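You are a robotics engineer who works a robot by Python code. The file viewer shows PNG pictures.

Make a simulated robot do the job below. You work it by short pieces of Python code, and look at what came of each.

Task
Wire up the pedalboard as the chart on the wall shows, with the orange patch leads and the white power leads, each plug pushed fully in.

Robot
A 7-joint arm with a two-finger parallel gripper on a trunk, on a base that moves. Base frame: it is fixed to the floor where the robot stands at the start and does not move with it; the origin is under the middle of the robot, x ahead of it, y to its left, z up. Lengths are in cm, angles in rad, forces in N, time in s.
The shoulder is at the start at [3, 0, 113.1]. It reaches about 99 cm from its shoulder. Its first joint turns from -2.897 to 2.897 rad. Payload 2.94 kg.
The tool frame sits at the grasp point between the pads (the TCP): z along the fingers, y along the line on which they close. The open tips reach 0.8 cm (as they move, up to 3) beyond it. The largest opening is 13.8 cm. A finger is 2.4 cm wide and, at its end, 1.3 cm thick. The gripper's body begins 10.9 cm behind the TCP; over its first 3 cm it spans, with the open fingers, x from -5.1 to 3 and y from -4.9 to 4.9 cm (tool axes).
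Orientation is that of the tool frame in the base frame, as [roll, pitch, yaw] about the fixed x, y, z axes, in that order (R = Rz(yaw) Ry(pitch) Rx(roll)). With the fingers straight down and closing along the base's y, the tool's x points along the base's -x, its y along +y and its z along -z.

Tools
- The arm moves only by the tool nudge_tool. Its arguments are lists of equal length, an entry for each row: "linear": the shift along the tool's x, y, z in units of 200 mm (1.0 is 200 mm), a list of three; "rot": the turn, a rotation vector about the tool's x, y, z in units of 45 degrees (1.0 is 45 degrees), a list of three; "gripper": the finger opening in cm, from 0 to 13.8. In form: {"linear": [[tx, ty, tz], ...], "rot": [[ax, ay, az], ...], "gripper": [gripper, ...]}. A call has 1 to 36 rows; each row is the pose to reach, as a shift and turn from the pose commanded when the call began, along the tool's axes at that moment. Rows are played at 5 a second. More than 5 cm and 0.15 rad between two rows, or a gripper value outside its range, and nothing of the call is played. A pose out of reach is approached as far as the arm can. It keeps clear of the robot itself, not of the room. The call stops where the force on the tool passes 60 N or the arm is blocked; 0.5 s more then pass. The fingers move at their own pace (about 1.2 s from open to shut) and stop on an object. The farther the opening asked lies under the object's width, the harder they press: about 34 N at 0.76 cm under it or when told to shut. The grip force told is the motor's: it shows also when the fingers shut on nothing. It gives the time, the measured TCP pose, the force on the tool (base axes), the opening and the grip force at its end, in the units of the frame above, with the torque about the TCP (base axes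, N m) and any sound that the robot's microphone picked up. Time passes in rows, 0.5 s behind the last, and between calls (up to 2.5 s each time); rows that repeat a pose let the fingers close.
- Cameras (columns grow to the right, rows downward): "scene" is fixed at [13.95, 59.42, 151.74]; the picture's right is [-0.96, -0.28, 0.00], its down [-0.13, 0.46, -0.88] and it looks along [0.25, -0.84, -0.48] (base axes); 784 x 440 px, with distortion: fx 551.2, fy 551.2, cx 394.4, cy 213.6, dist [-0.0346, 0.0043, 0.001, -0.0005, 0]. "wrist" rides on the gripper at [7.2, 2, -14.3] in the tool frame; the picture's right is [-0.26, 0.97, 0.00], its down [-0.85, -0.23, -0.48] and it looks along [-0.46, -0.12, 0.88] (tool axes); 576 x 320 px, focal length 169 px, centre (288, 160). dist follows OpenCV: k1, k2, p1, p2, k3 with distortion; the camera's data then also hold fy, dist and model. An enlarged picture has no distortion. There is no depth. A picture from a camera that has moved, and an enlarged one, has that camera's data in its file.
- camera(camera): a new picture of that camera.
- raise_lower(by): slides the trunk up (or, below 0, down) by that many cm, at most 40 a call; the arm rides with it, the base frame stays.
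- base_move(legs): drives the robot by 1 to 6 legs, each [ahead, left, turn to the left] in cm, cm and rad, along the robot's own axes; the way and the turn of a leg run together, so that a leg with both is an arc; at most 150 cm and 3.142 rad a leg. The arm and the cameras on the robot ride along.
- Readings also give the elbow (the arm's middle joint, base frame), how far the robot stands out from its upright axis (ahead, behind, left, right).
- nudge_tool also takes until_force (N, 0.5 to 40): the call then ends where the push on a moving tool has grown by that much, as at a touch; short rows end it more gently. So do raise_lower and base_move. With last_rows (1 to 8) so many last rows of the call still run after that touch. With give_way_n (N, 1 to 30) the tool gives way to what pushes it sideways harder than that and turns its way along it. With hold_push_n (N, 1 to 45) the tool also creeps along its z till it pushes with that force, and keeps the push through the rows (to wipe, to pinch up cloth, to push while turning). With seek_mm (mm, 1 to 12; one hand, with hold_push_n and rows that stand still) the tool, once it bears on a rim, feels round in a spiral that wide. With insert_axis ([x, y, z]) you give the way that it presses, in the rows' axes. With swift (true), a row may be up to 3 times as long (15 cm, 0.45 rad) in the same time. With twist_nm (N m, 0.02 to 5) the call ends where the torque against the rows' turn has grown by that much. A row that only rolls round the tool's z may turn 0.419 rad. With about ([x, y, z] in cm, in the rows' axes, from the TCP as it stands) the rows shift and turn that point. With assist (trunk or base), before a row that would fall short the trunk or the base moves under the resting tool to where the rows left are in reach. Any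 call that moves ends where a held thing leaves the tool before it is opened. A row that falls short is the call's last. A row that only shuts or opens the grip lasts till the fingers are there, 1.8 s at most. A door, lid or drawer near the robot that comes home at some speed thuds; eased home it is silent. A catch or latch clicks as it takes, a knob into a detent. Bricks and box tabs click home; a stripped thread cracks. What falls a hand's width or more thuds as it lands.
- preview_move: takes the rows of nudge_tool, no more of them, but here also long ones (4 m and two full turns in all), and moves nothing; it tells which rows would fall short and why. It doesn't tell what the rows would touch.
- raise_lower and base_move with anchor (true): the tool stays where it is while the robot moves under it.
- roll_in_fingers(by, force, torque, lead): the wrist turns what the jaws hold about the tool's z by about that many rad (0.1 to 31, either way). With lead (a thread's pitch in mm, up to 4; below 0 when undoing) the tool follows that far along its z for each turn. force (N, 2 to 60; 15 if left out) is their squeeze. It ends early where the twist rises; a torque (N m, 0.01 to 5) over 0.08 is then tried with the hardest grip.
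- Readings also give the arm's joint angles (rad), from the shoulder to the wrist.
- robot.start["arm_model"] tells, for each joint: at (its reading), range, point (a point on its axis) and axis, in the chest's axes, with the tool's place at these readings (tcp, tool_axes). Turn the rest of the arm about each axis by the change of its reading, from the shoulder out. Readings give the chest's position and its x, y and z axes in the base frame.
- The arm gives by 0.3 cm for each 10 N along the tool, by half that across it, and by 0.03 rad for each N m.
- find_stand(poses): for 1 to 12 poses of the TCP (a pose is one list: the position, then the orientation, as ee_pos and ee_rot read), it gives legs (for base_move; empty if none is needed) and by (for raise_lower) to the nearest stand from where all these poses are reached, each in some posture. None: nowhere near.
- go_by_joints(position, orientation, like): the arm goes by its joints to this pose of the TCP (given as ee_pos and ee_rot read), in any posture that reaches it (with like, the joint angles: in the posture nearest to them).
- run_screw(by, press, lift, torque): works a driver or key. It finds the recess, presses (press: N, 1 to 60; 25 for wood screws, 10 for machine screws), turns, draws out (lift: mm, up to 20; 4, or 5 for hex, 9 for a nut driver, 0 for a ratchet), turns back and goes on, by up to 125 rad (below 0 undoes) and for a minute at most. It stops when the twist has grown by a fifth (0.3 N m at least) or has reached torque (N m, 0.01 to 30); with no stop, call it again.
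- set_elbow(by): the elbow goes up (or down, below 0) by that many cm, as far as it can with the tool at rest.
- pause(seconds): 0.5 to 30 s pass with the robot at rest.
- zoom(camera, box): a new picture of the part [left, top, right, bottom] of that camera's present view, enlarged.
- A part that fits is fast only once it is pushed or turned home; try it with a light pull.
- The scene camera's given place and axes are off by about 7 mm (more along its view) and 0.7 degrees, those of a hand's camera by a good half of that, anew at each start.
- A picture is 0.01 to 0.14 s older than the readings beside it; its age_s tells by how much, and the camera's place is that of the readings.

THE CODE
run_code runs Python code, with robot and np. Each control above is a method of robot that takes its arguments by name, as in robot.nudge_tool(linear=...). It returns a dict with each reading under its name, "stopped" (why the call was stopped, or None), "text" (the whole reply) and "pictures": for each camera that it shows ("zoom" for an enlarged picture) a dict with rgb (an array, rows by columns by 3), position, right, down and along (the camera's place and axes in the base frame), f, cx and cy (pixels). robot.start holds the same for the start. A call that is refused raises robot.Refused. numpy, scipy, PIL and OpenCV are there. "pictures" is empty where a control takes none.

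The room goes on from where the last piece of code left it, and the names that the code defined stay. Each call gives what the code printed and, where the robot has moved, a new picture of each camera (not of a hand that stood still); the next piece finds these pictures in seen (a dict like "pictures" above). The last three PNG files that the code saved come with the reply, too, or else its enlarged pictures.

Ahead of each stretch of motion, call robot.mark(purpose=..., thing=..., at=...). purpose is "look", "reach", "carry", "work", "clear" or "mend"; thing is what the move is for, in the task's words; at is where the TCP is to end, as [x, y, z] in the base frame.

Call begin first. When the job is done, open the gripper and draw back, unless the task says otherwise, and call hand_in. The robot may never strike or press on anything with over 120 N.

Request:
begin()

```text
The code runs in /workdir/runs/start0.
time_s: 0.0
ee_pos: [-2.65, -32.02, 116.12]
ee_rot: [-3.14, 0.0, 3.141]
ft_force: [-0.2, 0.1, 0.5]
moment: [-0.01, -0.03, 0.01]
grip_width: 13.81
grasp_force: 0.2
joint angles: [0.127, -0.665, -1.079, 1.991, -0.576, 1.515, -1.063]
elbow: [-17.81, -0.35, 142.29]
trunk travel left (down, up): [-35.2, 10.2]
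robot x, y, heading: [0.17, 0.02, 0.003]
stands out: [28.3, 28.3, 28.3, 41.3]
chest position: [-0.06, 0.06, 113.18]
chest axes: [[1.0, 0.0, 0.0], [0.0, 1.0, 0.0], [0.0, 0.0, 1.0]]
at 0 s; pictures: scene, wrist
```

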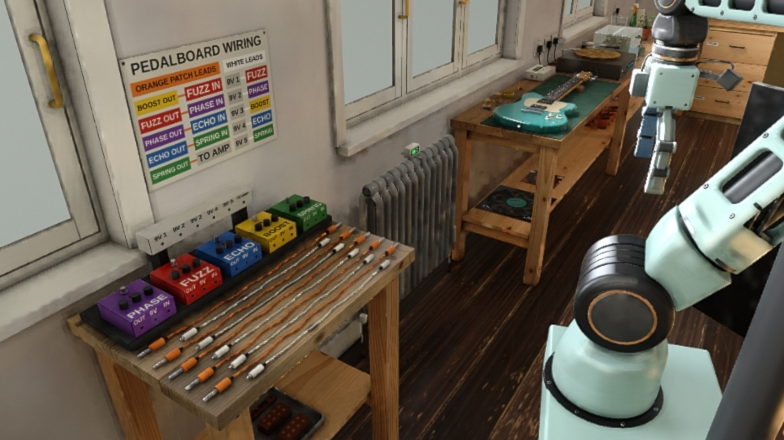

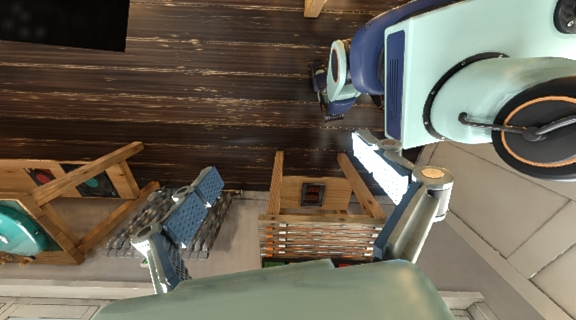

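```python
import json
print({k:v for k,v in robot.start.items() if k not in('pictures','text')})
for k,p in robot.start['pictures'].items():
    print(k,{a:b for a,b in p.items() if a!='rgb'})
from PIL import Image
z=robot.zoom(camera='scene',box=[110,20,290,200]); Image.fromarray(z['pictures']['zoom']['rgb']).save('chart.png')
print({a:b for a,b in z['pictures']['zoom'].items() if a!='rgb'}, z['pictures']['zoom']['rgb'].shape)
z=robot.zoom(camera='scene',box=[70,180,340,360]); Image.fromarray(z['pictures']['zoom']['rgb']).save('board.png')
z=robot.zoom(camera='scene',box=[120,200,420,430]); Image.fromarray(z['pictures']['zoom']['rgb']).save('leads.png')
```

```text
{'stopped': None, 'time_s': 0.0, 'ee_pos': [-2.65, -32.02, 116.12], 'ee_rot': [-3.14, 0.0, 3.141], 'ft_force': [-0.2, 0.1, 0.5], 'moment': [-0.01, -0.03, 0.01], 'grip_width': 13.81, 'grasp_force': 0.2, 'joint angles': [0.127, -0.665, -1.079, 1.991, -0.576, 1.515, -1.063], 'elbow': [-17.81, -0.35, 142.29], 'trunk travel left (down, up)': [-35.2, 10.2], 'robot x, y, heading': [0.17, 0.02, 0.003], 'stands out': [28.3, 28.3, 28.3, 41.3], 'chest position': [-0.06, 0.06, 113.18], 'chest axes': [[1.0, 0.0, 0.0], [0.0, 1.0, 0.0], [0.0, 0.0, 1.0]], 'arm_model': {'at': [0.12671, -0.6648, -1.07844, 1.99125, -0.57648, 1.51477, -1.06308], 'range': [[-2.86234, 2.86234], [-1.46608, 2.05949], [-2.56563, 2.56563], [0.03491, 2.56563], [-2.86234, 2.86234], [-2.00713, 2.00713], [-3.00197, 3.00197]], 'point': [[3.0, 0.0, -14.0], [3.0, 0.0, 0.0], [-3.61, 0.84, 8.5], [-18.15, -0.34, 29.33], [-14.27, -11.16, 31.58], [-2.72, -31.93, 30.27], [-2.72, -31.94, 23.27]], 'axis': [[0.0, 0.0, -1.0], [0.1264, 0.992, 0.0], [-0.612, 0.0779, 0.787], [0.7477, 0.3813, 0.5436], [0.4851, -0.8727, -0.055], [0.874, 0.4858, -0.0008], [-0.0002, -0.0012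, -1.0]], 'slides': [False, False, False, False, False, False, False], 'tcp': [-2.73, -31.97, 3.07], 'tool_axes': [[-1.0, 0.0004, 0.0002], [0.0004, 1.0, -0.0012], [-0.0002, -0.0012, -1.0]]}}
scene {'position': array([ 13.95,  59.42, 151.74]), 'right': array([-0.9596, -0.2813,  0.    ]), 'down': array([-0.1341,  0.4574, -0.8791]), 'along': array([ 0.2473, -0.8436, -0.4766]), 'f': 551.2, 'cx': 394.4, 'cy': 213.6, 'fy': 551.2, 'dist': array([-0.0346,  0.0043,  0.001 , -0.0005,  0.    ]), 'model': 'radial', 'age_s': 0.054}
wrist {'position': array([-10.08, -29.81, 130.56]), 'right': array([ 2.632e-01,  9.648e-01, -9.000e-04]), 'down': array([ 0.8489, -0.2311,  0.4754]), 'along': array([ 0.4584, -0.1259, -0.8798]), 'f': 168.8, 'cx': 288.0, 'cy': 160.0, 'age_s': 0.027}
{'position': array([ 13.95,  59.42, 151.74]), 'right': array([-0.9596, -0.2813,  0.    ]), 'down': array([-0.1341,  0.4574, -0.8791]), 'along': array([ 0.2473, -0.8436, -0.4766]), 'f': 1336.9, 'cx': 868.2, 'cy': 476.3, 'age_s': 0.054} (443, 784, 3)
at 0 s; pictures: chart.png, board.png, leads.png
```

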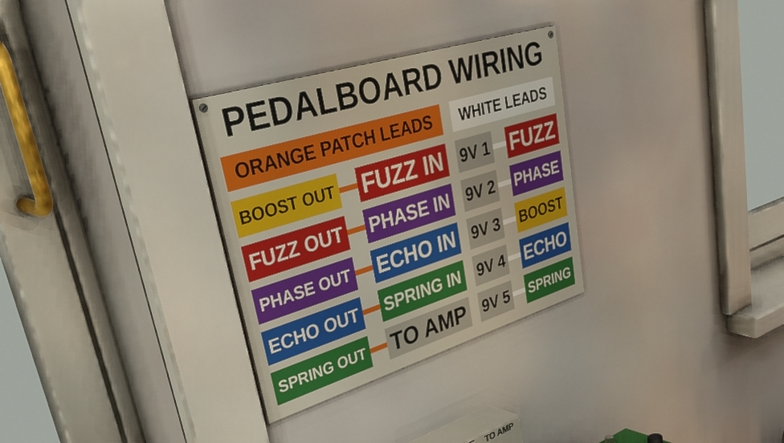

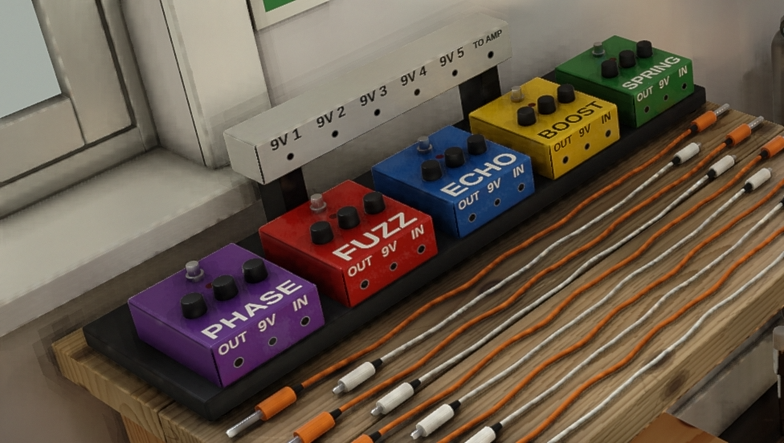

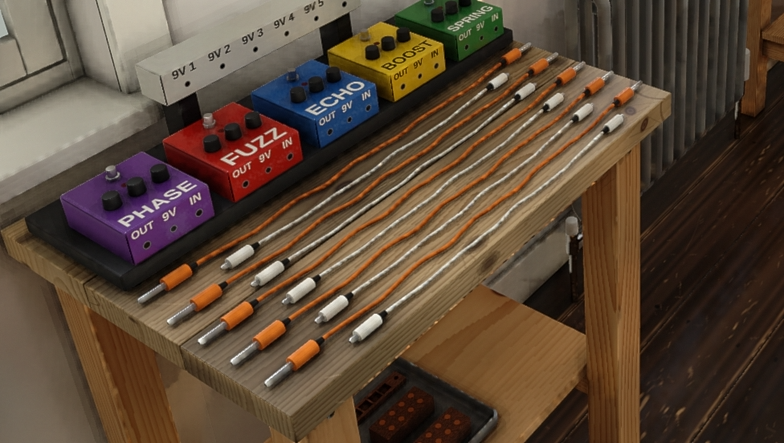

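```python
import cv2, pickle
from scipy.spatial.transform import Rotation as Rot
np.set_printoptions(precision=3,suppress=True,linewidth=150)
def Z(cam,box,name=None):
    p=robot.zoom(camera=cam,box=[float(b) for b in box])['pictures']['zoom']
    if name: Image.fromarray(p['rgb']).save(name+'.png')
    return p
w1=Z('wrist',[250,195,400,280],'w1')
print({a:b for a,b in w1.items() if a!='rgb'}, w1['rgb'].shape)
s1=Z('scene',[80,260,211,334],'s1')
print({a:b for a,b in s1.items() if a!='rgb'}, s1['rgb'].shape)
s2=Z('scene',[120,325,271,410],'s2')
```

```text
{'position': array([-10.08, -29.81, 130.56]), 'right': array([ 0.263,  0.965, -0.001]), 'down': array([ 0.849, -0.231,  0.475]), 'along': array([ 0.458, -0.126, -0.88 ]), 'f': 635.4, 'cx': 148.7, 'cy': -131.8, 'age_s': 0.027} (320, 576, 3)
{'position': array([ 13.95,  59.42, 151.74]), 'right': array([-0.96 , -0.281,  0.   ]), 'down': array([-0.134,  0.457, -0.879]), 'along': array([ 0.247, -0.844, -0.477]), 'f': 3224.4, 'cx': 1860.2, 'cy': -270.1, 'age_s': 0.054} (443, 784, 3)
at 0 s; pictures: w1.png, s1.png, s2.png
```

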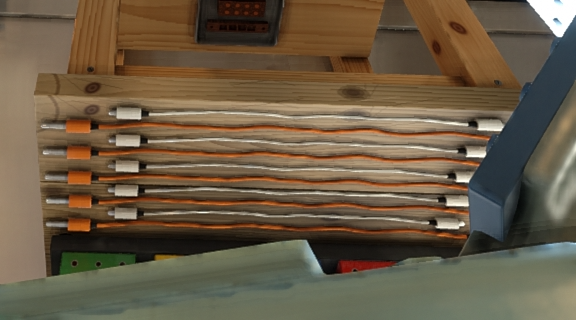

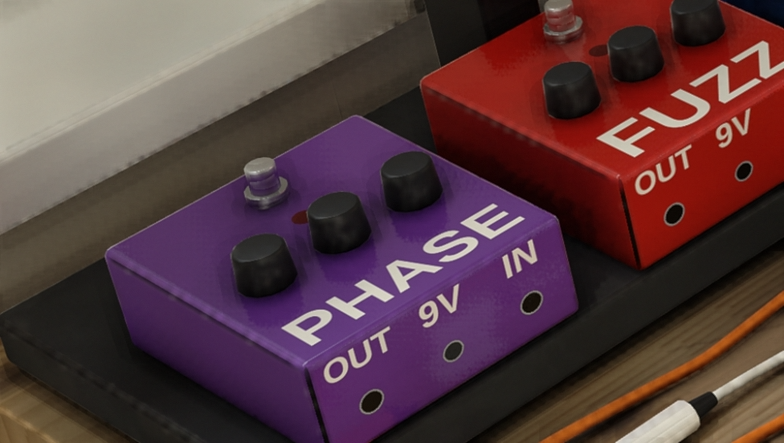

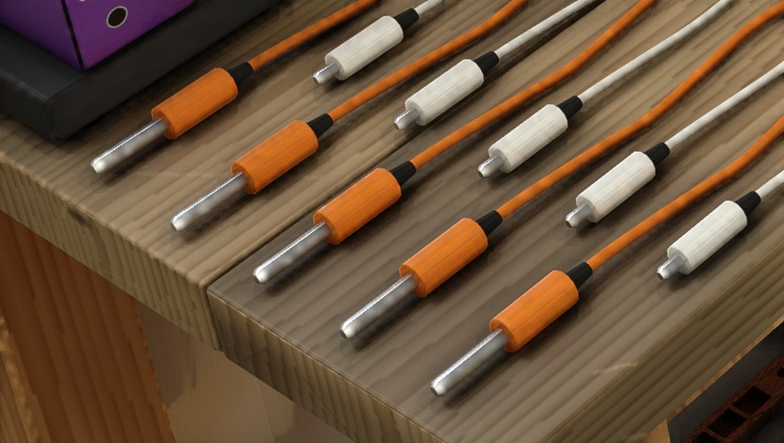

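```python
s3=Z('scene',[295,210,426,284],'s3')
w2=Z('wrist',[254,210,350,264],'w2')
s4=Z('scene',[130,185,261,259],'s4')
```

```text
at 0 s; pictures: s3.png, w2.png, s4.png
```

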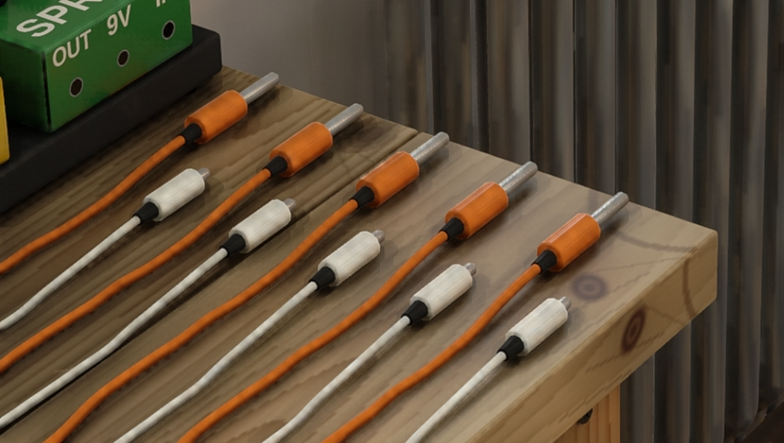

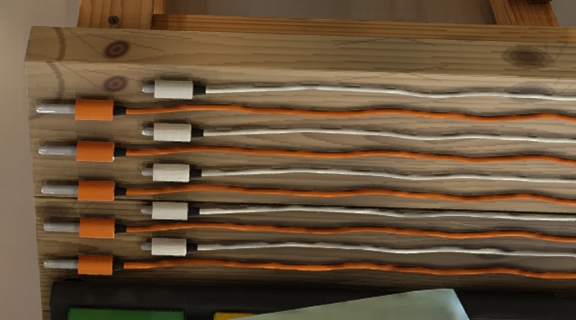

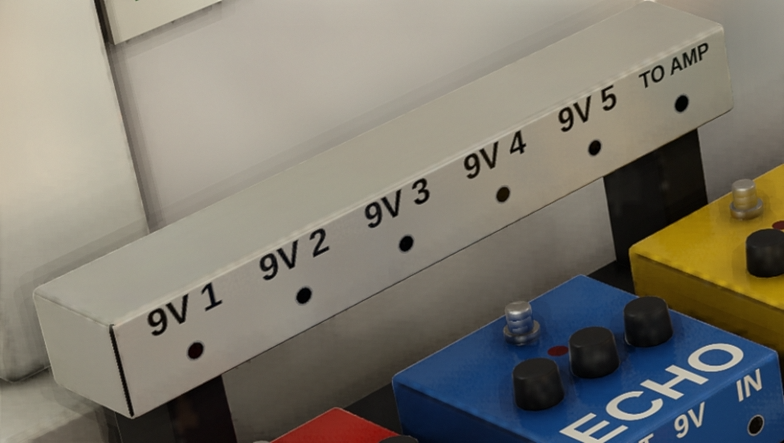

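```python
def ray(p,u,v):
    d=np.array(p['along'])+np.array(p['right'])*(u-p['cx'])/p['f']+np.array(p['down'])*(v-p['cy'])/p['f']
    return np.array(p['position'],float), d/np.linalg.norm(d)
def tri(*rays):
    A=np.zeros((3,3));b=np.zeros(3)
    for o,d in rays:
        M=np.eye(3)-np.outer(d,d);A+=M;b+=M@o
    x=np.linalg.solve(A,b)
    return x,[float(np.linalg.norm(np.cross(x-o,d))) for o,d in rays]
def onplane(r,ax,val):
    o,d=r; return o+d*(val-o[ax])/d[ax]
def proj(p,X):
    X=np.array(X,float)-p['position']; z=X@p['along']
    return np.array([p['cx']+p['f']*(X@p['right'])/z,p['cy']+p['f']*(X@p['down'])/z]).T
S=[(216,117),(302,148),(388,178),(477,209),(568,241)]
W=[(96,265),(96,228),(96,190),(95,151),(95,110)]
for a,b in zip(S,W): print(tri(ray(s3,*a),ray(w2,*b)))
S=[(175,194),(262,224),(349,257),(442,292),(537,326)]
W=[(169,247),(170,211),(171,173),(172,132),(173,89)]
for a,b in zip(S,W): print(tri(ray(s3,*a),ray(w2,*b)))
print('corner',tri(ray(s3,717,231),ray(w2,25,62)))
print('knot',tri(ray(s3,589,288),ray(w2,116,84)))
S=[(367,47),(445,90),(528,137),(617,185),(707,236)]
print(tri(ray(s2,*S[4]),ray(w1,488,125)), tri(ray(s2,*S[0]),ray(w1,448,224)))
```

```text
(array([ 67.354, -60.498,  77.211]), [0.8588268827990706, 0.8588268827990694])
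(array([ 62.602, -58.947,  77.211]), [0.8319362399761446, 0.8319362399761586])
(array([ 57.995, -57.448,  77.233]), [0.7796106879723131, 0.7796106879723395])
(array([ 53.431, -56.033,  77.254]), [0.7776939991485501, 0.7776939991485422])
(array([ 48.885, -54.536,  77.315]), [0.7698724078149091, 0.769872407814901])
(array([ 66.554, -53.737,  77.228]), [0.8750007775474962, 0.8750007775474696])
(array([ 61.932, -52.314,  77.307]), [0.8437621400631008, 0.8437621400631179])
(array([ 57.476, -50.945,  77.245]), [0.8309531409965788, 0.8309531409965659])
(array([ 52.874, -49.534,  77.203]), [0.8315521649720112, 0.8315521649720202])
(array([ 48.317, -48.148,  77.203]), [0.7964397499910882, 0.7964397499910588])
corner (array([ 43.335, -58.328,  76.534]), [0.7982430828061884, 0.7982430828061786])
knot (array([ 47.359, -52.421,  76.562]), [0.8001989429875426, 0.8001989429875395])
(array([60.917, -6.951, 77.531]), [1.013294004711706, 1.0132940047117105]) (array([ 79.035, -12.528,  77.614]), [1.122920486823432, 1.1229204868234155])
at 0 s; pictures: none, as the robot has not moved
```

```python
s5=Z('scene',[165,235,296,309],'s5')
s6=Z('scene',[225,190,356,264],'s6')
w3=Z('wrist',[254,230,350,284],'w3')
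```

```text
at 0 s; pictures: s5.png, s6.png, w3.png
```

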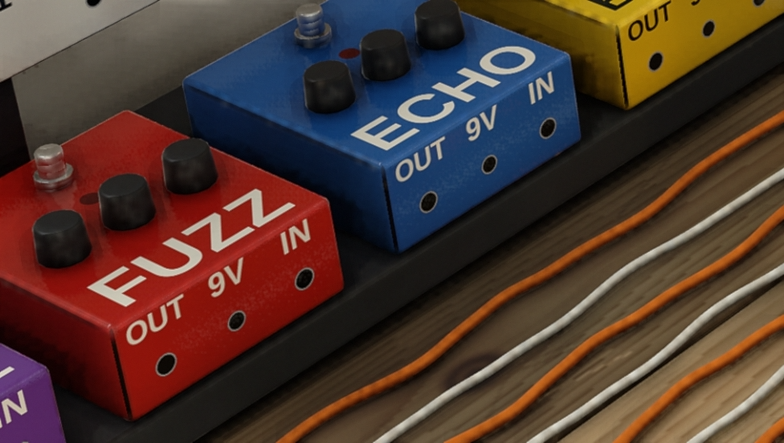

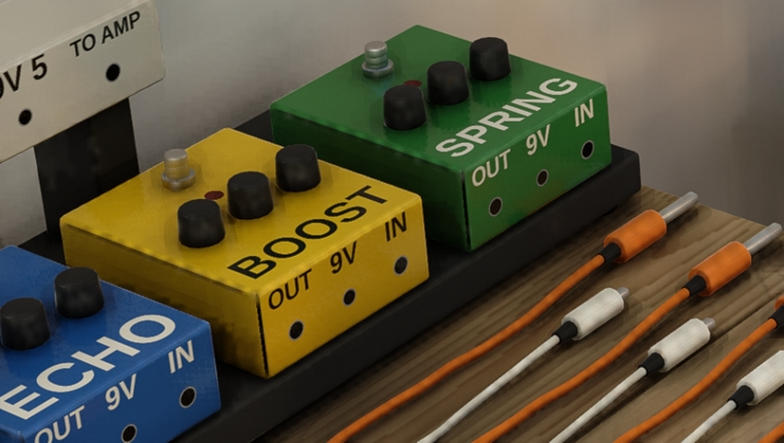

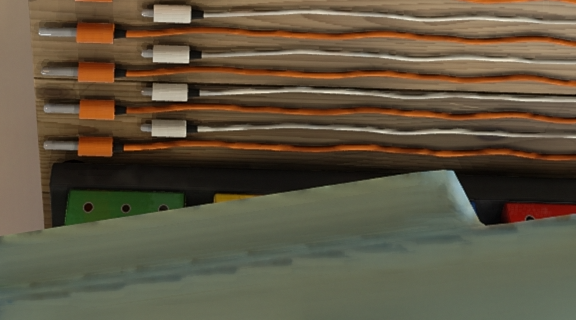

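```python
from scipy import ndimage as ndi
def blob(p,u,v,r=16):
    im=p['rgb'].astype(float).max(2)
    u0,v0=int(round(u)),int(round(v))
    x0,y0=max(u0-r,0),max(v0-r,0)
    sub=im[y0:v0+r+1,x0:u0+r+1]
    c=sub[v0-y0-1:v0-y0+2,u0-x0-1:u0-x0+2].mean()
    hi=np.percentile(sub,60)
    th=c+0.5*(hi-c)
    lab,n=ndi.label(sub<th); m=lab==lab[v0-y0,u0-x0]
    yy,xx=np.nonzero(m)
    return xx.mean()+x0+0.5,yy.mean()+y0+0.5,m.sum()
G={'PHASE':(s1,[(371,401),(453,350),(531,302)]),'FUZZ':(s5,[(166,364),(236,320),(304,278)]),'ECHO':(s5,[(428,202),(489,164),(548,127)]),
'BOOST':(s6,[(296,329),(349,297),(401,265)]),'SPRING':(s6,[(495,206),(542,177),(587,149)])}
SR={}
for k,(p,l) in G.items():
    for n,uv in zip(['OUT','9V','IN'],l):
        b=blob(p,*uv); SR[k+' '+n]=(p,b[:2]); print(k,n,np.round(b,1))
for n,uv in zip(['9V1','9V2','9V3','9V4','9V5','AMP'],[(195,350),(304,295),(406,243),(503,194),(595,148),(682,103)]):
    b=blob(s4,*uv); SR[n]=(s4,b[:2]); print(n,np.round(b,1))
for n,uv in [('SPRING IN',(88,207)),('SPRING 9V',(126,208.5)),('SPRING OUT',(164,210)),('FUZZ IN',(530,219))]:
    p,b=SR[n]; print(n,tri(ray(p,*b),ray(w3,*uv)))
P={n:onplane(ray(p,*b),2,80.3) for n,(p,b) in SR.items()}
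for n in P: print(n,P[n])
```

```text
PHASE OUT [371.8 401.7 295. ]
PHASE 9V [453.5 351.2 217. ]
PHASE IN [531.7 302.5 259. ]
FUZZ OUT [166.2 364.5 250. ]
FUZZ 9V [236.7 320.8 186. ]
FUZZ IN [304.5 279.  218. ]
ECHO OUT [428.6 202.2 195. ]
ECHO 9V [489.5 164.4 143. ]
ECHO IN [548.  128.3 174. ]
BOOST OUT [296.4 330.2 175. ]
BOOST 9V [349.4 297.3 130. ]
BOOST IN [400.8 265.5 166. ]
SPRING OUT [495.6 206.7 128. ]
SPRING 9V [542.4 177.6  90. ]
SPRING IN [587.6 149.7 104. ]
9V1 [195.7 350.6 209. ]
9V2 [304.  295.7 191. ]
9V3 [406.2 243.7 174. ]
9V4 [503.1 194.5 164. ]
9V5 [594.8 148.  149. ]
AMP [681.6 103.6 173. ]
SPRING IN (array([ 69.911, -61.685,  80.718]), [0.847772433008733, 0.8477724330087224])
SPRING 9V (array([ 70.81 , -58.612,  80.783]), [0.8671066802055581, 0.8671066802055635])
SPRING OUT (array([ 71.719, -55.544,  80.834]), [0.8927054129856004, 0.8927054129856192])
FUZZ IN (array([ 80.838, -26.005,  80.879]), [0.9709377462754498, 0.9709377462754594])
PHASE OUT [85.667 -7.545 80.3  ]
PHASE 9V [ 84.739 -10.557  80.3  ]
PHASE IN [ 83.824 -13.573  80.3  ]
FUZZ OUT [ 82.043 -19.403  80.3  ]
FUZZ 9V [ 81.119 -22.411  80.3  ]
FUZZ IN [ 80.192 -25.413  80.3  ]
ECHO OUT [ 78.404 -31.227  80.3  ]
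ECHO 9V [ 77.481 -34.241  80.3  ]
ECHO IN [ 76.555 -37.233  80.3  ]
BOOST OUT [ 74.79  -43.078  80.3  ]
BOOST 9V [ 73.874 -46.078  80.3  ]
BOOST IN [ 72.955 -49.078  80.3  ]
SPRING OUT [ 71.177 -54.885  80.3  ]
SPRING 9V [ 70.26 -57.9   80.3 ]
SPRING IN [ 69.337 -60.884  80.3  ]
9V1 [101.892 -35.822  80.3  ]
9V2 [100.294 -40.98   80.3  ]
9V3 [ 98.707 -46.148  80.3  ]
9V4 [ 97.114 -51.322  80.3  ]
9V5 [ 95.52  -56.481  80.3  ]
AMP [ 93.943 -61.653  80.3  ]
at 0 s; pictures: none, as the robot has not moved
```

```python
yaw=-0.297
e1=np.array([np.cos(yaw),np.sin(yaw),0]);e2=np.array([-np.sin(yaw),np.cos(yaw),0]);e3=np.array([0,0,1.])
RT=np.c_[e1,e2,e3]
O=onplane(ray(SR['ECHO 9V'][0],*SR['ECHO 9V'][1]),2,80.8).copy();O[2]=0
def T(x): return (np.array(x)-O)@RT
def B(t): return O+RT@np.array(t,float)
print(O)
for n,(p,b) in SR.items():
    if ' ' in n: print(n,T(onplane(ray(p,*b),2,80.8)))
for z in (88,89,90,91,92):
    print(z,[T(onplane(ray(SR[n][0],*SR[n][1]),2,z)) for n in ('9V1','AMP')])
zz=77.25
print('orange L',[T(onplane(ray(s2,*uv),2,zz)) for uv in [(195,103),(275,157),(357,205),(444,257),(534,311)]])
print('orange L tip',[T(onplane(ray(s2,*uv),2,zz)) for uv in [(95,168),(175,226),(258,277),(345,333),(436,390)]])
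print('white L',[T(onplane(ray(s2,*uv),2,zz)) for uv in [(365,47),(445,91),(528,137),(617,186),(707,236)]])
print('orange R',[T(onplane(ray(s3,*uv),2,zz)) for uv in [(216,117),(302,148),(388,178),(477,209),(568,241)]])
print('white R',[T(onplane(ray(s3,*uv),2,zz)) for uv in [(175,194),(262,224),(349,257),(442,292),(537,326)]])
print('corner',T(onplane(ray(s3,717,231),2,76.5)))
def onA(r,a):
    o,d=r; return o+d*((a-(o-O)@e1)/(d@e1))
print('phase face corners',[T(onA(ray(s1,*uv),0)) for uv in [(305,365),(556,217),(578,310)]])
print('phase top back',[T(onplane(ray(s1,*uv),2,83.9)) for uv in [(106,252),(356,115)]])
print('board',[T(onplane(ray(s6,*uv),2,78.5)) for uv in [(639,152)]],T(onplane(ray(s6,641,188),2,76.5)))
g1=Z('scene',[600,90,731,200],'g1')
g2=Z('wrist',[100,100,480,320],'g2')
```

```text
[ 77.036 -33.586   0.   ]
PHASE OUT [ 0.015 27.728 80.8  ]
PHASE 9V [ 0.01  24.598 80.8  ]
PHASE IN [ 0.017 21.469 80.8  ]
FUZZ OUT [ 0.02  15.415 80.8  ]
FUZZ 9V [ 0.017 12.29  80.8  ]
FUZZ IN [ 0.009  9.171 80.8  ]
ECHO OUT [ 0.001  3.13  80.8  ]
ECHO 9V [ 0.   0.  80.8]
ECHO IN [-0.009 -3.11  80.8  ]
BOOST OUT [ 0.013 -9.173 80.8  ]
BOOST 9V [  0.015 -12.288  80.8  ]
BOOST IN [  0.014 -15.403  80.8  ]
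SPRING OUT [  0.014 -21.433  80.8  ]
SPRING 9V [  0.019 -24.563  80.8  ]
SPRING IN [  0.01  -27.665  80.8  ]
88 [array([12.354, 12.177, 88.   ]), array([ 12.317, -11.936,  88.   ])]
89 [array([10.787, 13.092, 89.   ]), array([ 10.751, -10.643,  89.   ])]
90 [array([ 9.22 , 14.006, 90.   ]), array([ 9.184, -9.35 , 90.   ])]
91 [array([ 7.652, 14.921, 91.   ]), array([ 7.617, -8.057, 91.   ])]
92 [array([ 6.085, 15.836, 92.   ]), array([ 6.051, -6.764, 92.   ])]
orange L [array([-2.602, 27.027, 77.25 ]), array([-7.69 , 27.223, 77.25 ]), array([-12.347,  27.169,  77.25 ]), array([-17.122,  27.149,  77.25 ]), array([-21.852,  27.135,  77.25 ])]
orange L tip [array([-2.552, 31.306, 77.25 ]), array([-7.675, 31.522, 77.25 ]), array([-12.35 ,  31.455,  77.25 ]), array([-17.136,  31.464,  77.25 ]), array([-21.855,  31.426,  77.25 ])]
white L [array([-5.421, 21.307, 77.25 ]), array([-10.115,  21.271,  77.25 ]), array([-14.804,  21.248,  77.25 ]), array([-19.609,  21.212,  77.25 ]), array([-24.279,  21.193,  77.25 ])]
orange R [array([ -2.685, -27.406,  77.25 ]), array([ -7.603, -27.368,  77.25 ]), array([-12.314, -27.399,  77.25 ]), array([-17.036, -27.432,  77.25 ]), array([-21.727, -27.446,  77.25 ])]
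white R [array([ -5.412, -21.257,  77.25 ]), array([-10.083, -21.402,  77.25 ]), array([-14.756, -21.357,  77.25 ]), array([-19.574, -21.326,  77.25 ]), array([-24.257, -21.402,  77.25 ])]
corner [-25.957 -32.612  76.5  ]
phase face corners [array([-0.   , 29.491, 83.586]), array([ 0.   , 19.873, 83.485]), array([-0.   , 19.881, 79.418])]
phase top back [array([10.591, 29.84 , 83.9  ]), array([10.639, 20.285, 83.9  ])]
board [array([  0.71 , -31.991,  78.5  ])] [  0.814 -32.096  76.5  ]
at 0 s; pictures: g1.png, g2.png
```

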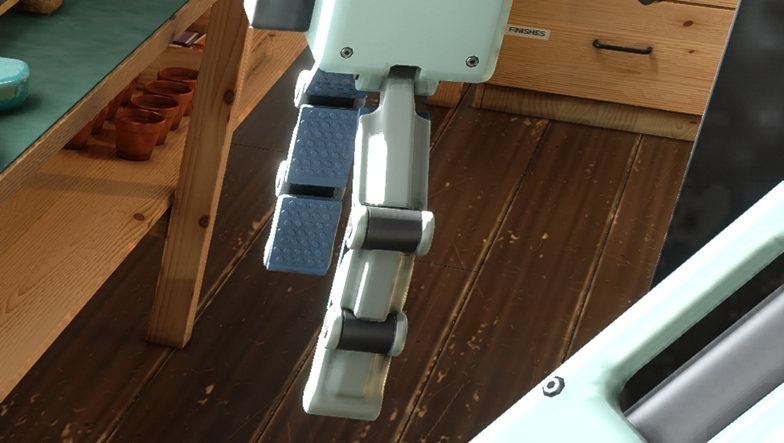

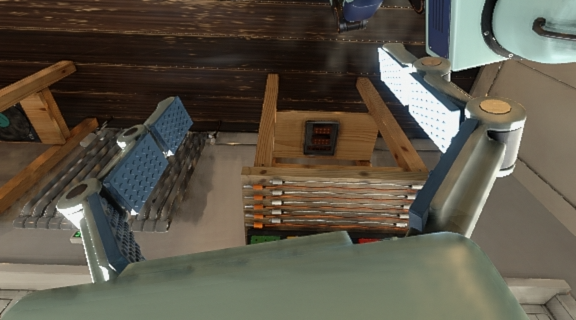

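```python
g3=Z('wrist',[325,120,485,210],'g3')
g4=Z('wrist',[110,160,290,262],'g4')
g5=Z('scene',[600,0,784,200],'g5')
def Rof(r): return Rot.from_euler('xyz',r).as_matrix()
st=robot.start
R0=Rof(st['ee_rot']);p0=np.array(st['ee_pos'])
print(R0.T@(g3['position']-p0),R0.T@g3['right'],R0.T@g3['down'],R0.T@g3['along'])
print(robot.start['text'])
```

```text
[  7.431   2.183 -14.443] [-0.263  0.965 -0.001] [-0.849 -0.231 -0.475] [-0.458 -0.124  0.88 ]
time_s: 0.0
ee_pos: [-2.65, -32.02, 116.12]
ee_rot: [-3.14, 0.0, 3.141]
ft_force: [-0.2, 0.1, 0.5]
moment: [-0.01, -0.03, 0.01]
grip_width: 13.81
grasp_force: 0.2
joint angles: [0.127, -0.665, -1.079, 1.991, -0.576, 1.515, -1.063]
elbow: [-17.81, -0.35, 142.29]
trunk travel left (down, up): [-35.2, 10.2]
robot x, y, heading: [0.17, 0.02, 0.003]
stands out: [28.3, 28.3, 28.3, 41.3]
chest position: [-0.06, 0.06, 113.18]
chest axes: [[1.0, 0.0, 0.0], [0.0, 1.0, 0.0], [0.0, 0.0, 1.0]]
at 0 s; pictures: g3.png, g4.png, g5.png
```

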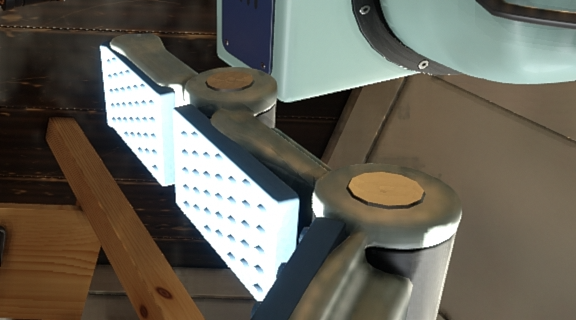

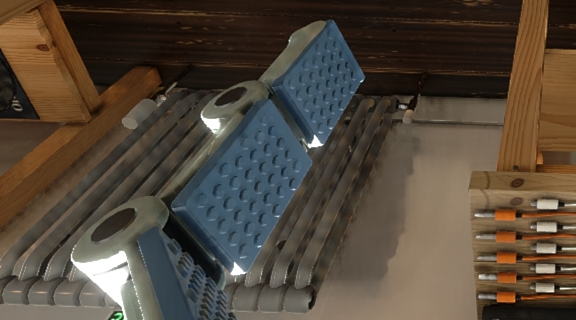

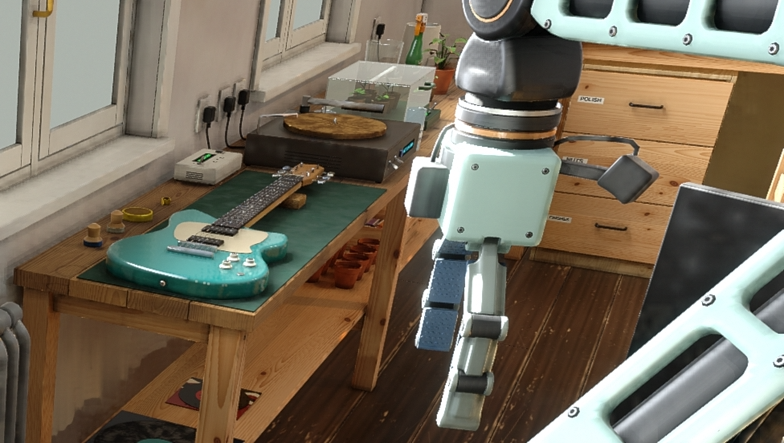

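```python
CAMP=np.array([7.2,2,-14.3])
Rc=np.c_[R0.T@g3['right'],R0.T@g3['down'],R0.T@g3['along']]
def tray(p,u,v):
    d=Rc@np.array([(u-p['cx'])/p['f'],(v-p['cy'])/p['f'],1]); return CAMP,d/np.linalg.norm(d)
for n,uv,x in [('pad tip +x',(101,46),1.2),('pad tip -x',(107,123),-1.2),('tip outer',(122,34),1.2),('tip outer2',(158,38),1.2),('pad root +x',(163,96),1.2),('pad root -x',(165,186),-1.2),('kn1 c',(231,79),1.5),('kn1 out',(277,88),1.5),('kn1 in',(184,82),1.5),('mid pad top',(174,108),1.2),('mid pad root',(279,203),1.2),('mid pad root-x',(260,300),-1.2),('kn2 c',(385,188),1.5),('kn2 out',(461,200),1.5),('kn2 in',(315,185),1.5)]:
    print(n,onplane(tray(g3,*uv),0,x))
for n,uv,x in [('pad tip +x',(334,21),1.2),('pad tip -x',(364,74),-1.2),('pad root +x',(279,86),1.2),('pad root -x',(323,141),-1.2),('kn1 c',(229,96),1.5),('kn2 c',(113,224),1.5)]:
    print('L',n,onplane(tray(g4,*uv),0,x))
```

```text
pad tip +x [ 1.2    5.991 -0.728]
pad tip -x [-1.2    6.105 -0.226]
tip outer [ 1.2    6.621 -0.336]
tip outer2 [ 1.2    7.169 -1.066]
pad root +x [ 1.2    6.168 -3.737]
pad root -x [-1.2    6.274 -3.357]
kn1 c [ 1.5    7.172 -4.229]
kn1 out [ 1.5    7.587 -4.894]
kn1 in [ 1.5    6.479 -3.933]
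mid pad top [ 1.2    6.145 -4.267]
mid pad root [ 1.2    6.208 -7.396]
mid pad root-x [-1.2    6.329 -6.856]
kn2 c [ 1.5    7.206 -7.873]
kn2 out [ 1.5    7.718 -8.346]
kn2 in [ 1.5    6.57  -7.539]
L pad tip +x [ 1.2   -6.773 -0.627]
L pad tip -x [-1.2   -7.162  0.005]
L pad root +x [ 1.2   -6.986 -3.708]
L pad root -x [-1.2   -7.296 -3.093]
L kn1 c [ 1.5   -7.924 -4.153]
L kn2 c [ 1.5   -8.021 -7.778]
at 0 s; pictures: none, as the robot has not moved
```

```python
w4=Z('wrist',[215,140,311,215],'w4')
s7=Z('scene',[100,140,300,280],'s7')
def Rtool(psi,pitch=0.,roll=0.):
    # psi: heading of the plug's pin (tool -x) in the table frame
    Rd=np.array([[-1,0,0],[0,1,0],[0,0,-1.]])
    return RT@Rot.from_euler('z',psi).as_matrix()@Rot.from_euler('x',roll).as_matrix()@Rot.from_euler('y',-pitch).as_matrix()@Rd
def pose6(t,R): return list(map(float,B(t)))+list(map(float,Rot.from_matrix(R).as_euler('xyz')))
ps=[pose6([10.8,12,90.3],Rtool(0)),pose6([10.8,-12,90.3],Rtool(0)),pose6([-1.7,27.7,83],Rtool(0)),pose6([-1.7,-27.7,83],Rtool(0)),
 pose6([-24.3,21,79.5],Rtool(np.pi/2)),pose6([-24.3,-21,79.5],Rtool(-np.pi/2)),pose6([-2.6,27,79.5],Rtool(np.pi/2)),pose6([-2.6,-27,79.5],Rtool(-np.pi/2))]
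r=robot.find_stand(poses=ps);print(r['text'])
```

```text
legs: [[30.0, -22.5, 0.0]]
by: 0.0
at 0 s; pictures: scene, wrist, w4.png, s7.png
```

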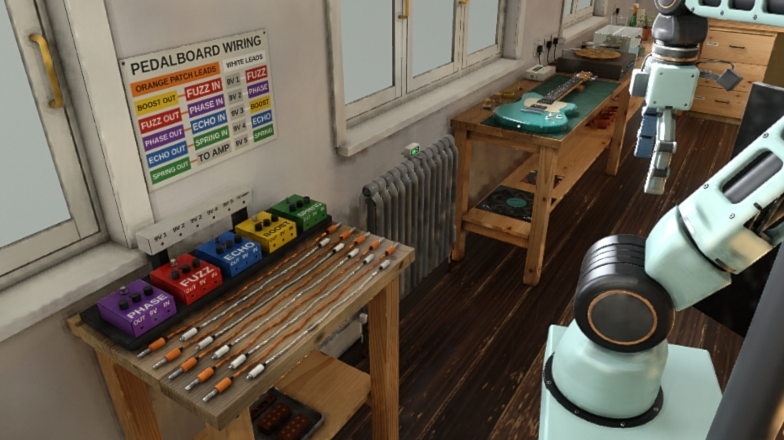

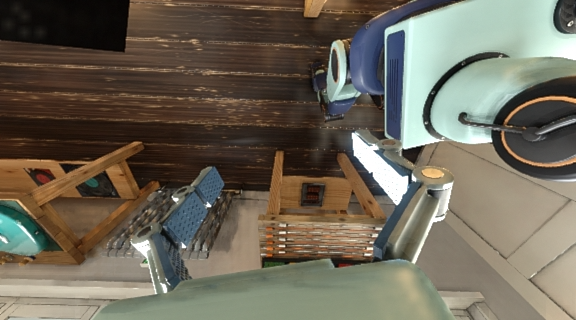

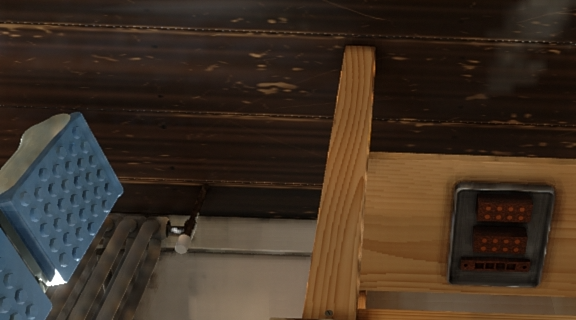

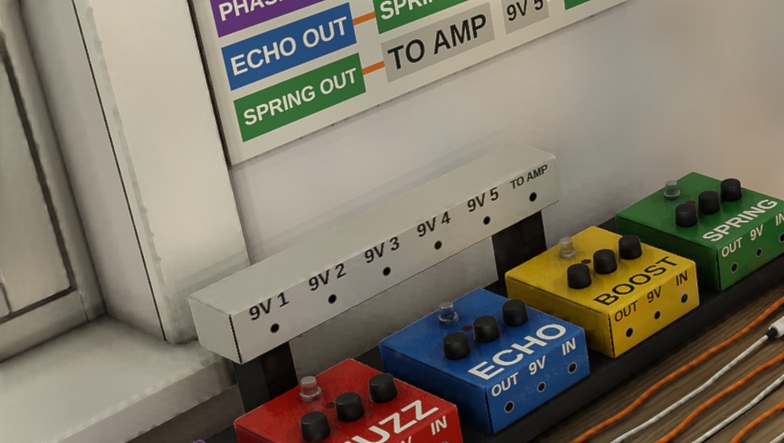

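```python
print('skirting',T(onplane(ray(w4,260,217),2,0)),'leg',T(onplane(ray(w4,360,46),2,0)))
print('suggested',T([30.17,-22.5,0]),'now',T([0.17,0.02,0]))
for z in (90.3,90.6,91):
    print('strip top',z,[T(onplane(ray(s4,*uv),2,z)) for uv in [(113,327),(34,293),(722,27)]])
print('strip face',[T(onA(ray(s4,*uv),12.33)) for uv in [(113,327),(133,417),(722,27),(733,106)]])
for a in (18,20,22):
  print('chart',a,[T(onA(ray(robot.start['pictures']['scene'],*uv),a)) for uv in [(120,61),(268,28),(150,191),(276,138)]])
s8=Z('scene',[185,365,250,405],'s8')
s9=Z('scene',[230,350,295,390],'s9')
print(s8['f'],s9['f'])
```

```text
skirting [ 21.292 -49.587   0.   ] leg [-22.614 -27.06    0.   ]
suggested [-48.059  -3.115   0.   ] now [-83.336   9.639   0.   ]
strip top 90.3 [array([12.675, 14.904, 90.3  ]), array([17.259, 15.011, 90.3  ]), array([ 12.681, -14.995,  90.3  ])]
strip top 90.6 [array([12.186, 15.176, 90.6  ]), array([16.747, 15.281, 90.6  ]), array([ 12.192, -14.578,  90.6  ])]
strip top 91 [array([11.534, 15.537, 91.   ]), array([16.065, 15.642, 91.   ]), array([ 11.539, -14.022,  91.   ])]
strip face [array([12.33 , 15.096, 90.512]), array([12.33 , 15.188, 86.688]), array([ 12.33 , -14.696,  90.515]), array([ 12.33 , -14.7  ,  86.691])]
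chart 18 [array([ 18.   ,   8.474, 126.409]), array([ 18.   , -32.184, 126.765]), array([18.   ,  8.591, 97.952]), array([ 18.   , -30.853,  97.962])]
chart 20 [array([ 20.   ,   7.299, 125.929]), array([ 20.   , -34.129, 126.291]), array([20.   ,  7.419, 96.933]), array([ 20.   , -32.773,  96.943])]
chart 22 [array([ 22.   ,   6.125, 125.449]), array([ 22.   , -36.074, 125.818]), array([22.   ,  6.246, 95.913]), array([ 22.   , -34.693,  95.924])]
5984.3 6021.8
at 0 s; pictures: s8.png, s9.png
```

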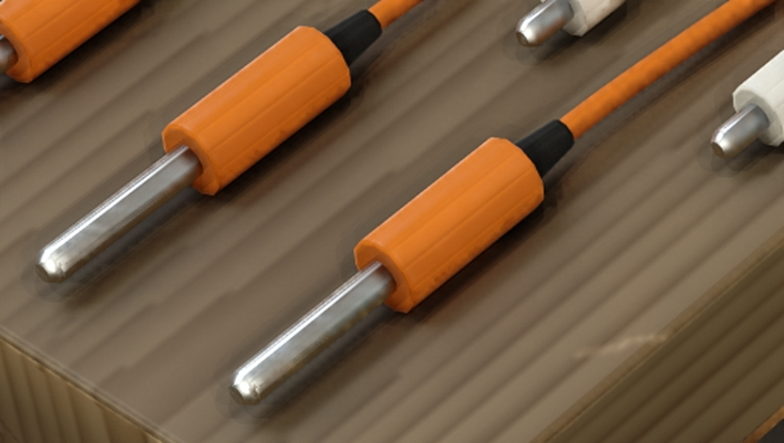

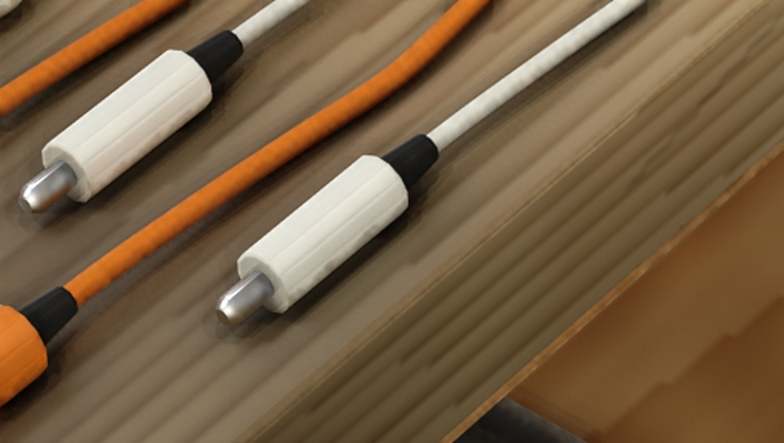

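```python
for n,p,uv in [('o tip',s8,(241,394)),('o shoulder',s8,(382,281)),('o rear',s8,(519,167)),('o boot',s8,(567,132)),('w tip',s9,(224,316)),('w sh',s9,(262,285)),('w rear',s9,(388,183)),('w boot',s9,(432,146))]:
    X=onplane(ray(p,*uv),2,77.25); dep=(X-p['position'])@p['along']; print(n,T(X),'px/cm',p['f']/dep)
# widths
def width(p,uv,dirv,L=70):
    d=np.array(dirv,float);d/=np.linalg.norm(d);n=np.array([-d[1],d[0]])
    s=np.arange(-L,L+1,2); pts=np.array(uv)+s[:,None]*n
    return [(int(a),tuple(int(c) for c in p['rgb'][int(q[1]),int(q[0])])) for a,q in zip(s,pts) if 26<abs(a)<50]
print(width(s8,(450,224),(137,-114)))
print(width(s9,(325,234),(126,-102)))
```

```text
o tip [-21.9    31.449  77.25 ] px/cm 62.41170141632524
o shoulder [-21.91   28.591  77.25 ] px/cm 61.07801036223371
o rear [-21.847  25.627  77.25 ] px/cm 59.732518595621045
o boot [-21.911  24.635  77.25 ] px/cm 59.31942970118
w tip [-24.337  23.496  77.25 ] px/cm 59.891026994045276
w sh [-24.345  22.649  77.25 ] px/cm 59.52514809508672
w rear [-24.387  19.778  77.25 ] px/cm 58.32128962659671
w boot [-24.378  18.723  77.25 ] px/cm 57.884596210322
[(-48, (102, 87, 70)), (-46, (102, 88, 70)), (-44, (100, 78, 58)), (-42, (212, 155, 116)), (-40, (223, 136, 74)), (-38, (222, 128, 59)), (-36, (223, 128, 57)), (-34, (225, 131, 60)), (-32, (224, 129, 60)), (-30, (224, 131, 63)), (-28, (222, 128, 58)), (28, (181, 90, 19)), (30, (174, 85, 16)), (32, (175, 86, 19)), (34, (164, 77, 16)), (36, (150, 69, 15)), (38, (131, 61, 16)), (40, (118, 55, 18)), (42, (64, 27, 9)), (44, (25, 7, 0)), (46, (31, 12, 4)), (48, (31, 12, 5))]
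[(-48, (118, 98, 76)), (-46, (115, 96, 74)), (-44, (115, 96, 74)), (-42, (115, 94, 73)), (-40, (116, 96, 74)), (-38, (112, 97, 80)), (-36, (242, 237, 227)), (-34, (237, 235, 224)), (-32, (229, 228, 219)), (-30, (228, 227, 218)), (-28, (229, 228, 218)), (28, (168, 158, 139)), (30, (145, 134, 115)), (32, (124, 113, 95)), (34, (45, 39, 27)), (36, (26, 21, 12)), (38, (33, 26, 19)), (40, (30, 25, 17)), (42, (30, 25, 17)), (44, (30, 23, 16)), (46, (32, 24, 16)), (48, (58, 46, 32))]
at 0 s; pictures: none, as the robot has not moved
```

```python
def testStand(a,b,hd,targets):
    c=B([a,b,0]);Rb=Rot.from_euler('z',yaw+hd).as_matrix()
    out=[]
    for t,R in targets:
        p=Rb.T@(B(t)-c)+np.array([0.17,0.02,0]); out.append(list(map(float,p))+list(map(float,Rot.from_matrix(Rb.T@R).as_euler('xyz'))))
    r=robot.find_stand(poses=out); return r['text'].replace('\n',' ')
TG=[([10.8,12,90.3],Rtool(0)),([10.8,-12,90.3],Rtool(0)),([-1.7,27.7,83],Rtool(0)),([-1.7,-27.7,83],Rtool(0)),
 ([-24.3,21,79.5],Rtool(np.pi/2)),([-24.3,-21,79.5],Rtool(-np.pi/2)),([-2.6,27,79.5],Rtool(np.pi/2)),([-2.6,-27,79.5],Rtool(-np.pi/2))]
for a in (-60,-58,-56): 
    print(a,testStand(a,0,0,TG))
for t in TG: print(t[0],testStand(-58,0,0,[t]))
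AM=robot.start['arm_model']
def FK(q):
    M=np.eye(4);pts=[]
    for i in range(7):
        ax=np.array(AM['axis'][i],float);ax/=np.linalg.norm(ax);pt=np.array(AM['point'][i],float)
        pts.append(M[:3,:3]@pt+M[:3,3])
        Ri=Rot.from_rotvec(ax*(q[i]-AM['at'][i])).as_matrix();Mi=np.eye(4);Mi[:3,:3]=Ri;Mi[:3,3]=pt-Ri@pt
        M=M@Mi
    return M[:3,:3]@np.array(AM['tcp'])+M[:3,3],M[:3,:3]@np.array(AM['tool_axes']).T,pts
for q4 in (0.035,0.2,0.4,0.6,0.8,1.0):
    q=list(AM['at']);q[3]=q4;_,_,pts=FK(q);print(q4,np.linalg.norm(pts[5]-pts[1]))
```

```text
-60 legs: [[15.0, 0.0, 0.0]] by: 0.0
-58 legs: [[15.0, 0.0, 0.0]] by: 0.0
-56 legs: [[7.5, 0.0, 0.0]] by: 0.0
[10.8, 12, 90.3] legs: [[15.0, 0.0, 0.0]] by: 0.0
[10.8, -12, 90.3] legs: [[15.0, 0.0, 0.0]] by: 0.0
[-1.7, 27.7, 83] legs: [[7.5, 0.0, 0.0]] by: 0.0
[-1.7, -27.7, 83] legs: [[7.5, 0.0, 0.0]] by: 0.0
[-24.3, 21, 79.5] legs: [] by: 0.0
[-24.3, -21, 79.5] legs: [] by: 0.0
[-2.6, 27, 79.5] legs: [[7.5, 0.0, 0.0]] by: 0.0
[-2.6, -27, 79.5] legs: [[7.5, 0.0, 0.0]] by: 0.0
0.035 71.11188634484778
0.2 71.33092453086736
0.4 70.94613600761448
0.6 69.85261773069169
0.8 68.06130252691268
1.0 65.59010065730183
at 0 s; pictures: scene, wrist
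```

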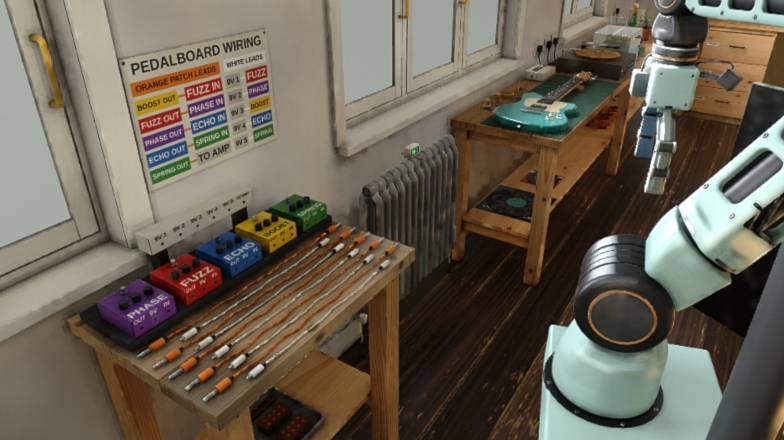

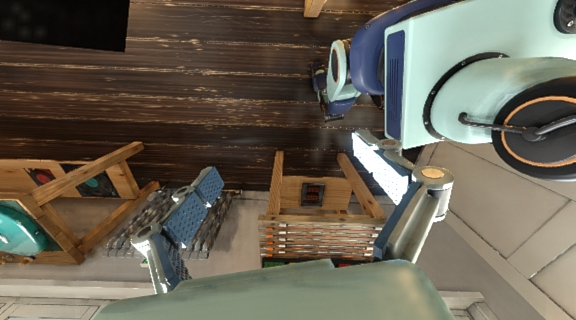

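```python
def rowsfrom(pc,Rcur,way):
    lin=[];rot=[]
    for p,R in way:
        lin.append([float(x) for x in Rcur.T@(p-pc)/20]); rot.append([float(x) for x in Rot.from_matrix(Rcur.T@R).as_rotvec()/(np.pi/4)])
    return lin,rot
def prev(a,b,hd,targets):
    c=B([a,b,0]);Rb=Rot.from_euler('z',yaw+hd).as_matrix()
    way=[(np.array([35,-25,110.]),R0)]
    for t,R in targets: way.append((Rb.T@(B(t)-c)+np.array([0.17,0.02,0]),Rb.T@R))
    lin,rot=rowsfrom(p0,R0,way)
    r=robot.preview_move(linear=lin,rot=rot,gripper=[2.]*len(lin)); return r['text']
print(prev(-58,0,0,[TG[6],TG[2]]))
print(prev(-58,0,0,[TG[0],TG[1]]))
print(prev(-58,0,0,[TG[3],TG[7]]))
print(prev(-58,0,0,[TG[4],([-10,0,90],Rtool(0)),TG[5]]))
```

```text
every row is in reach
every row is in reach
every row is in reach
every row is in reach
at 0 s; pictures: scene, wrist
```

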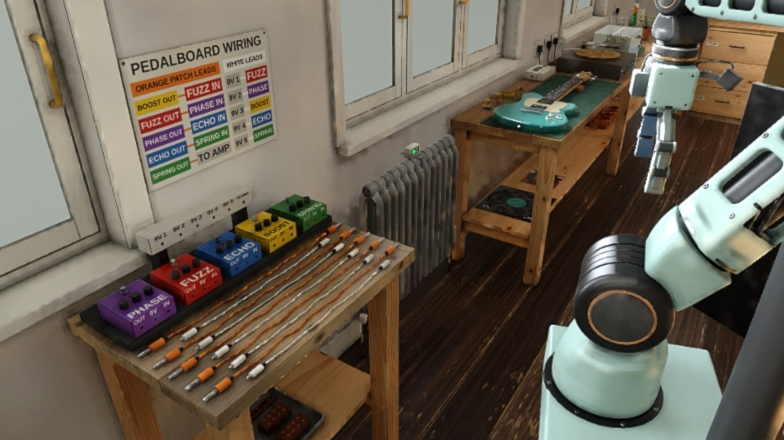

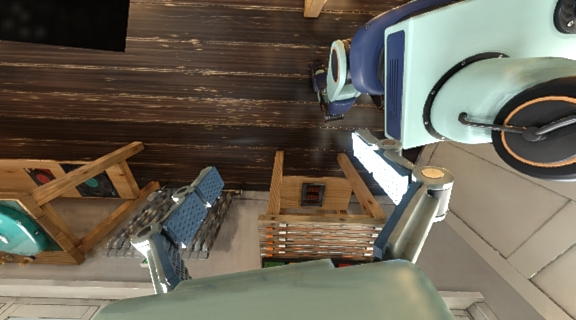

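```python
goal=B([-56.5,0,0]); d=(goal-np.array([0.17,0.02,0]))[:2]; th=yaw-0.003
c,s=np.cos(-th/2-0.003),np.sin(-th/2-0.003); v=np.array([[c,-s],[s,c]])@d*(th/2)/np.sin(th/2)
print(goal,v,th)
robot.mark(purpose='reach',thing='white power lead',at=[float(x) for x in B([-5.4,21.3,79.5])])
r=robot.base_move(legs=[[float(v[0]),float(v[1]),float(th)]]); print(r['text'])
last=r
```

```text
[ 23.01  -17.051   0.   ] [ 25.188 -13.592] -0.3
time_s: 2.2
ee_pos: [10.76, -46.64, 116.12]
ee_rot: [-3.14, -0.001, 2.845]
ft_force: [-0.6, -0.3, 0.2]
moment: [0.0, 0.02, 0.04]
grip_width: 13.81
grasp_force: 0.0
joint angles: [0.127, -0.665, -1.079, 1.991, -0.576, 1.515, -1.063]
elbow: [5.58, -11.95, 142.77]
trunk travel left (down, up): [-35.2, 10.2]
robot x, y, heading: [22.85, -16.99, -0.294]
stands out: [28.3, 28.3, 28.3, 41.3]
chest position: [22.6, -16.98, 113.15]
chest axes: [[0.9564, -0.292, -0.0001], [0.292, 0.9564, 0.0], [0.0001, -0.0001, 1.0]]
at 2 s; pictures: scene, wrist
```

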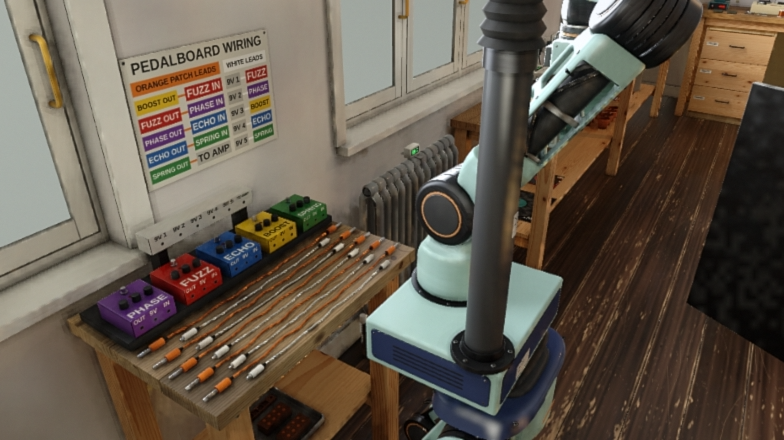

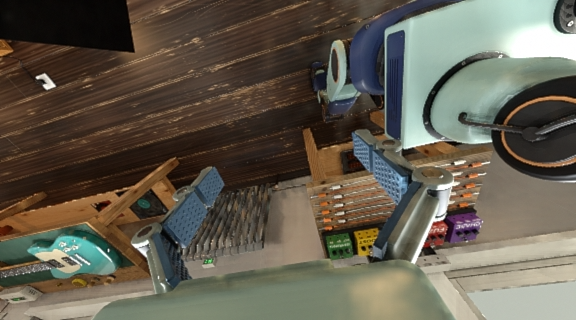

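```python
from scipy.interpolate import PchipInterpolator, CubicSpline
pw=seen['wrist']; print({a:b for a,b in pw.items() if a!='rgb'})
print(last.keys())
# nominal mount (as the robot gives it)
ax=np.array([-0.46,-0.12,0.88])
print(Rc)
def campose(p,Rm=None):
    Rw=np.c_[p['right'],p['down'],p['along']]; Rw=Rot.from_matrix(Rw).as_matrix()
    Rt=Rw@Rot.from_matrix(Rc).as_matrix().T
    return np.array(p['position'])-Rt@CAMP,Rt
pc,Rq=campose(pw); print(pc,Rot.from_matrix(Rq).as_euler('xyz'),last['ee_pos'],last['ee_rot'])
def fkpose(r):
    p,R,_=FK(r['joint angles']); C=np.array(r['chest axes']).T
    return np.array(r['chest position'])+C@p,C@R
print(fkpose(last)[0])
wa=Z('wrist',[300,205,396,259],'wa'); wb=Z('wrist',[410,200,506,254],'wb')
```

```text
{'position': array([  4.43, -42.55, 130.43]), 'right': array([ 0.532,  0.847, -0.001]), 'down': array([ 0.745, -0.467,  0.476]), 'along': array([ 0.403, -0.255, -0.879]), 'f': 168.8, 'cx': 288.0, 'cy': 160.0, 'age_s': 0.032}
dict_keys(['stopped', 'text', 'time_s', 'ee_pos', 'ee_rot', 'ft_force', 'moment', 'grip_width', 'grasp_force', 'joint angles', 'elbow', 'trunk travel left (down, up)', 'robot x, y, heading', 'stands out', 'chest position', 'chest axes', 'pictures'])
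[[-0.263 -0.849 -0.458]
 [ 0.965 -0.231 -0.124]
 [-0.001 -0.475  0.88 ]]
[ 10.742 -46.595 116.143] [-3.139  0.001  2.846] [10.76, -46.64, 116.12] [-3.14, -0.001, 2.845]
[ 10.64  -46.746 116.216]
at 2 s; pictures: wa.png, wb.png
```

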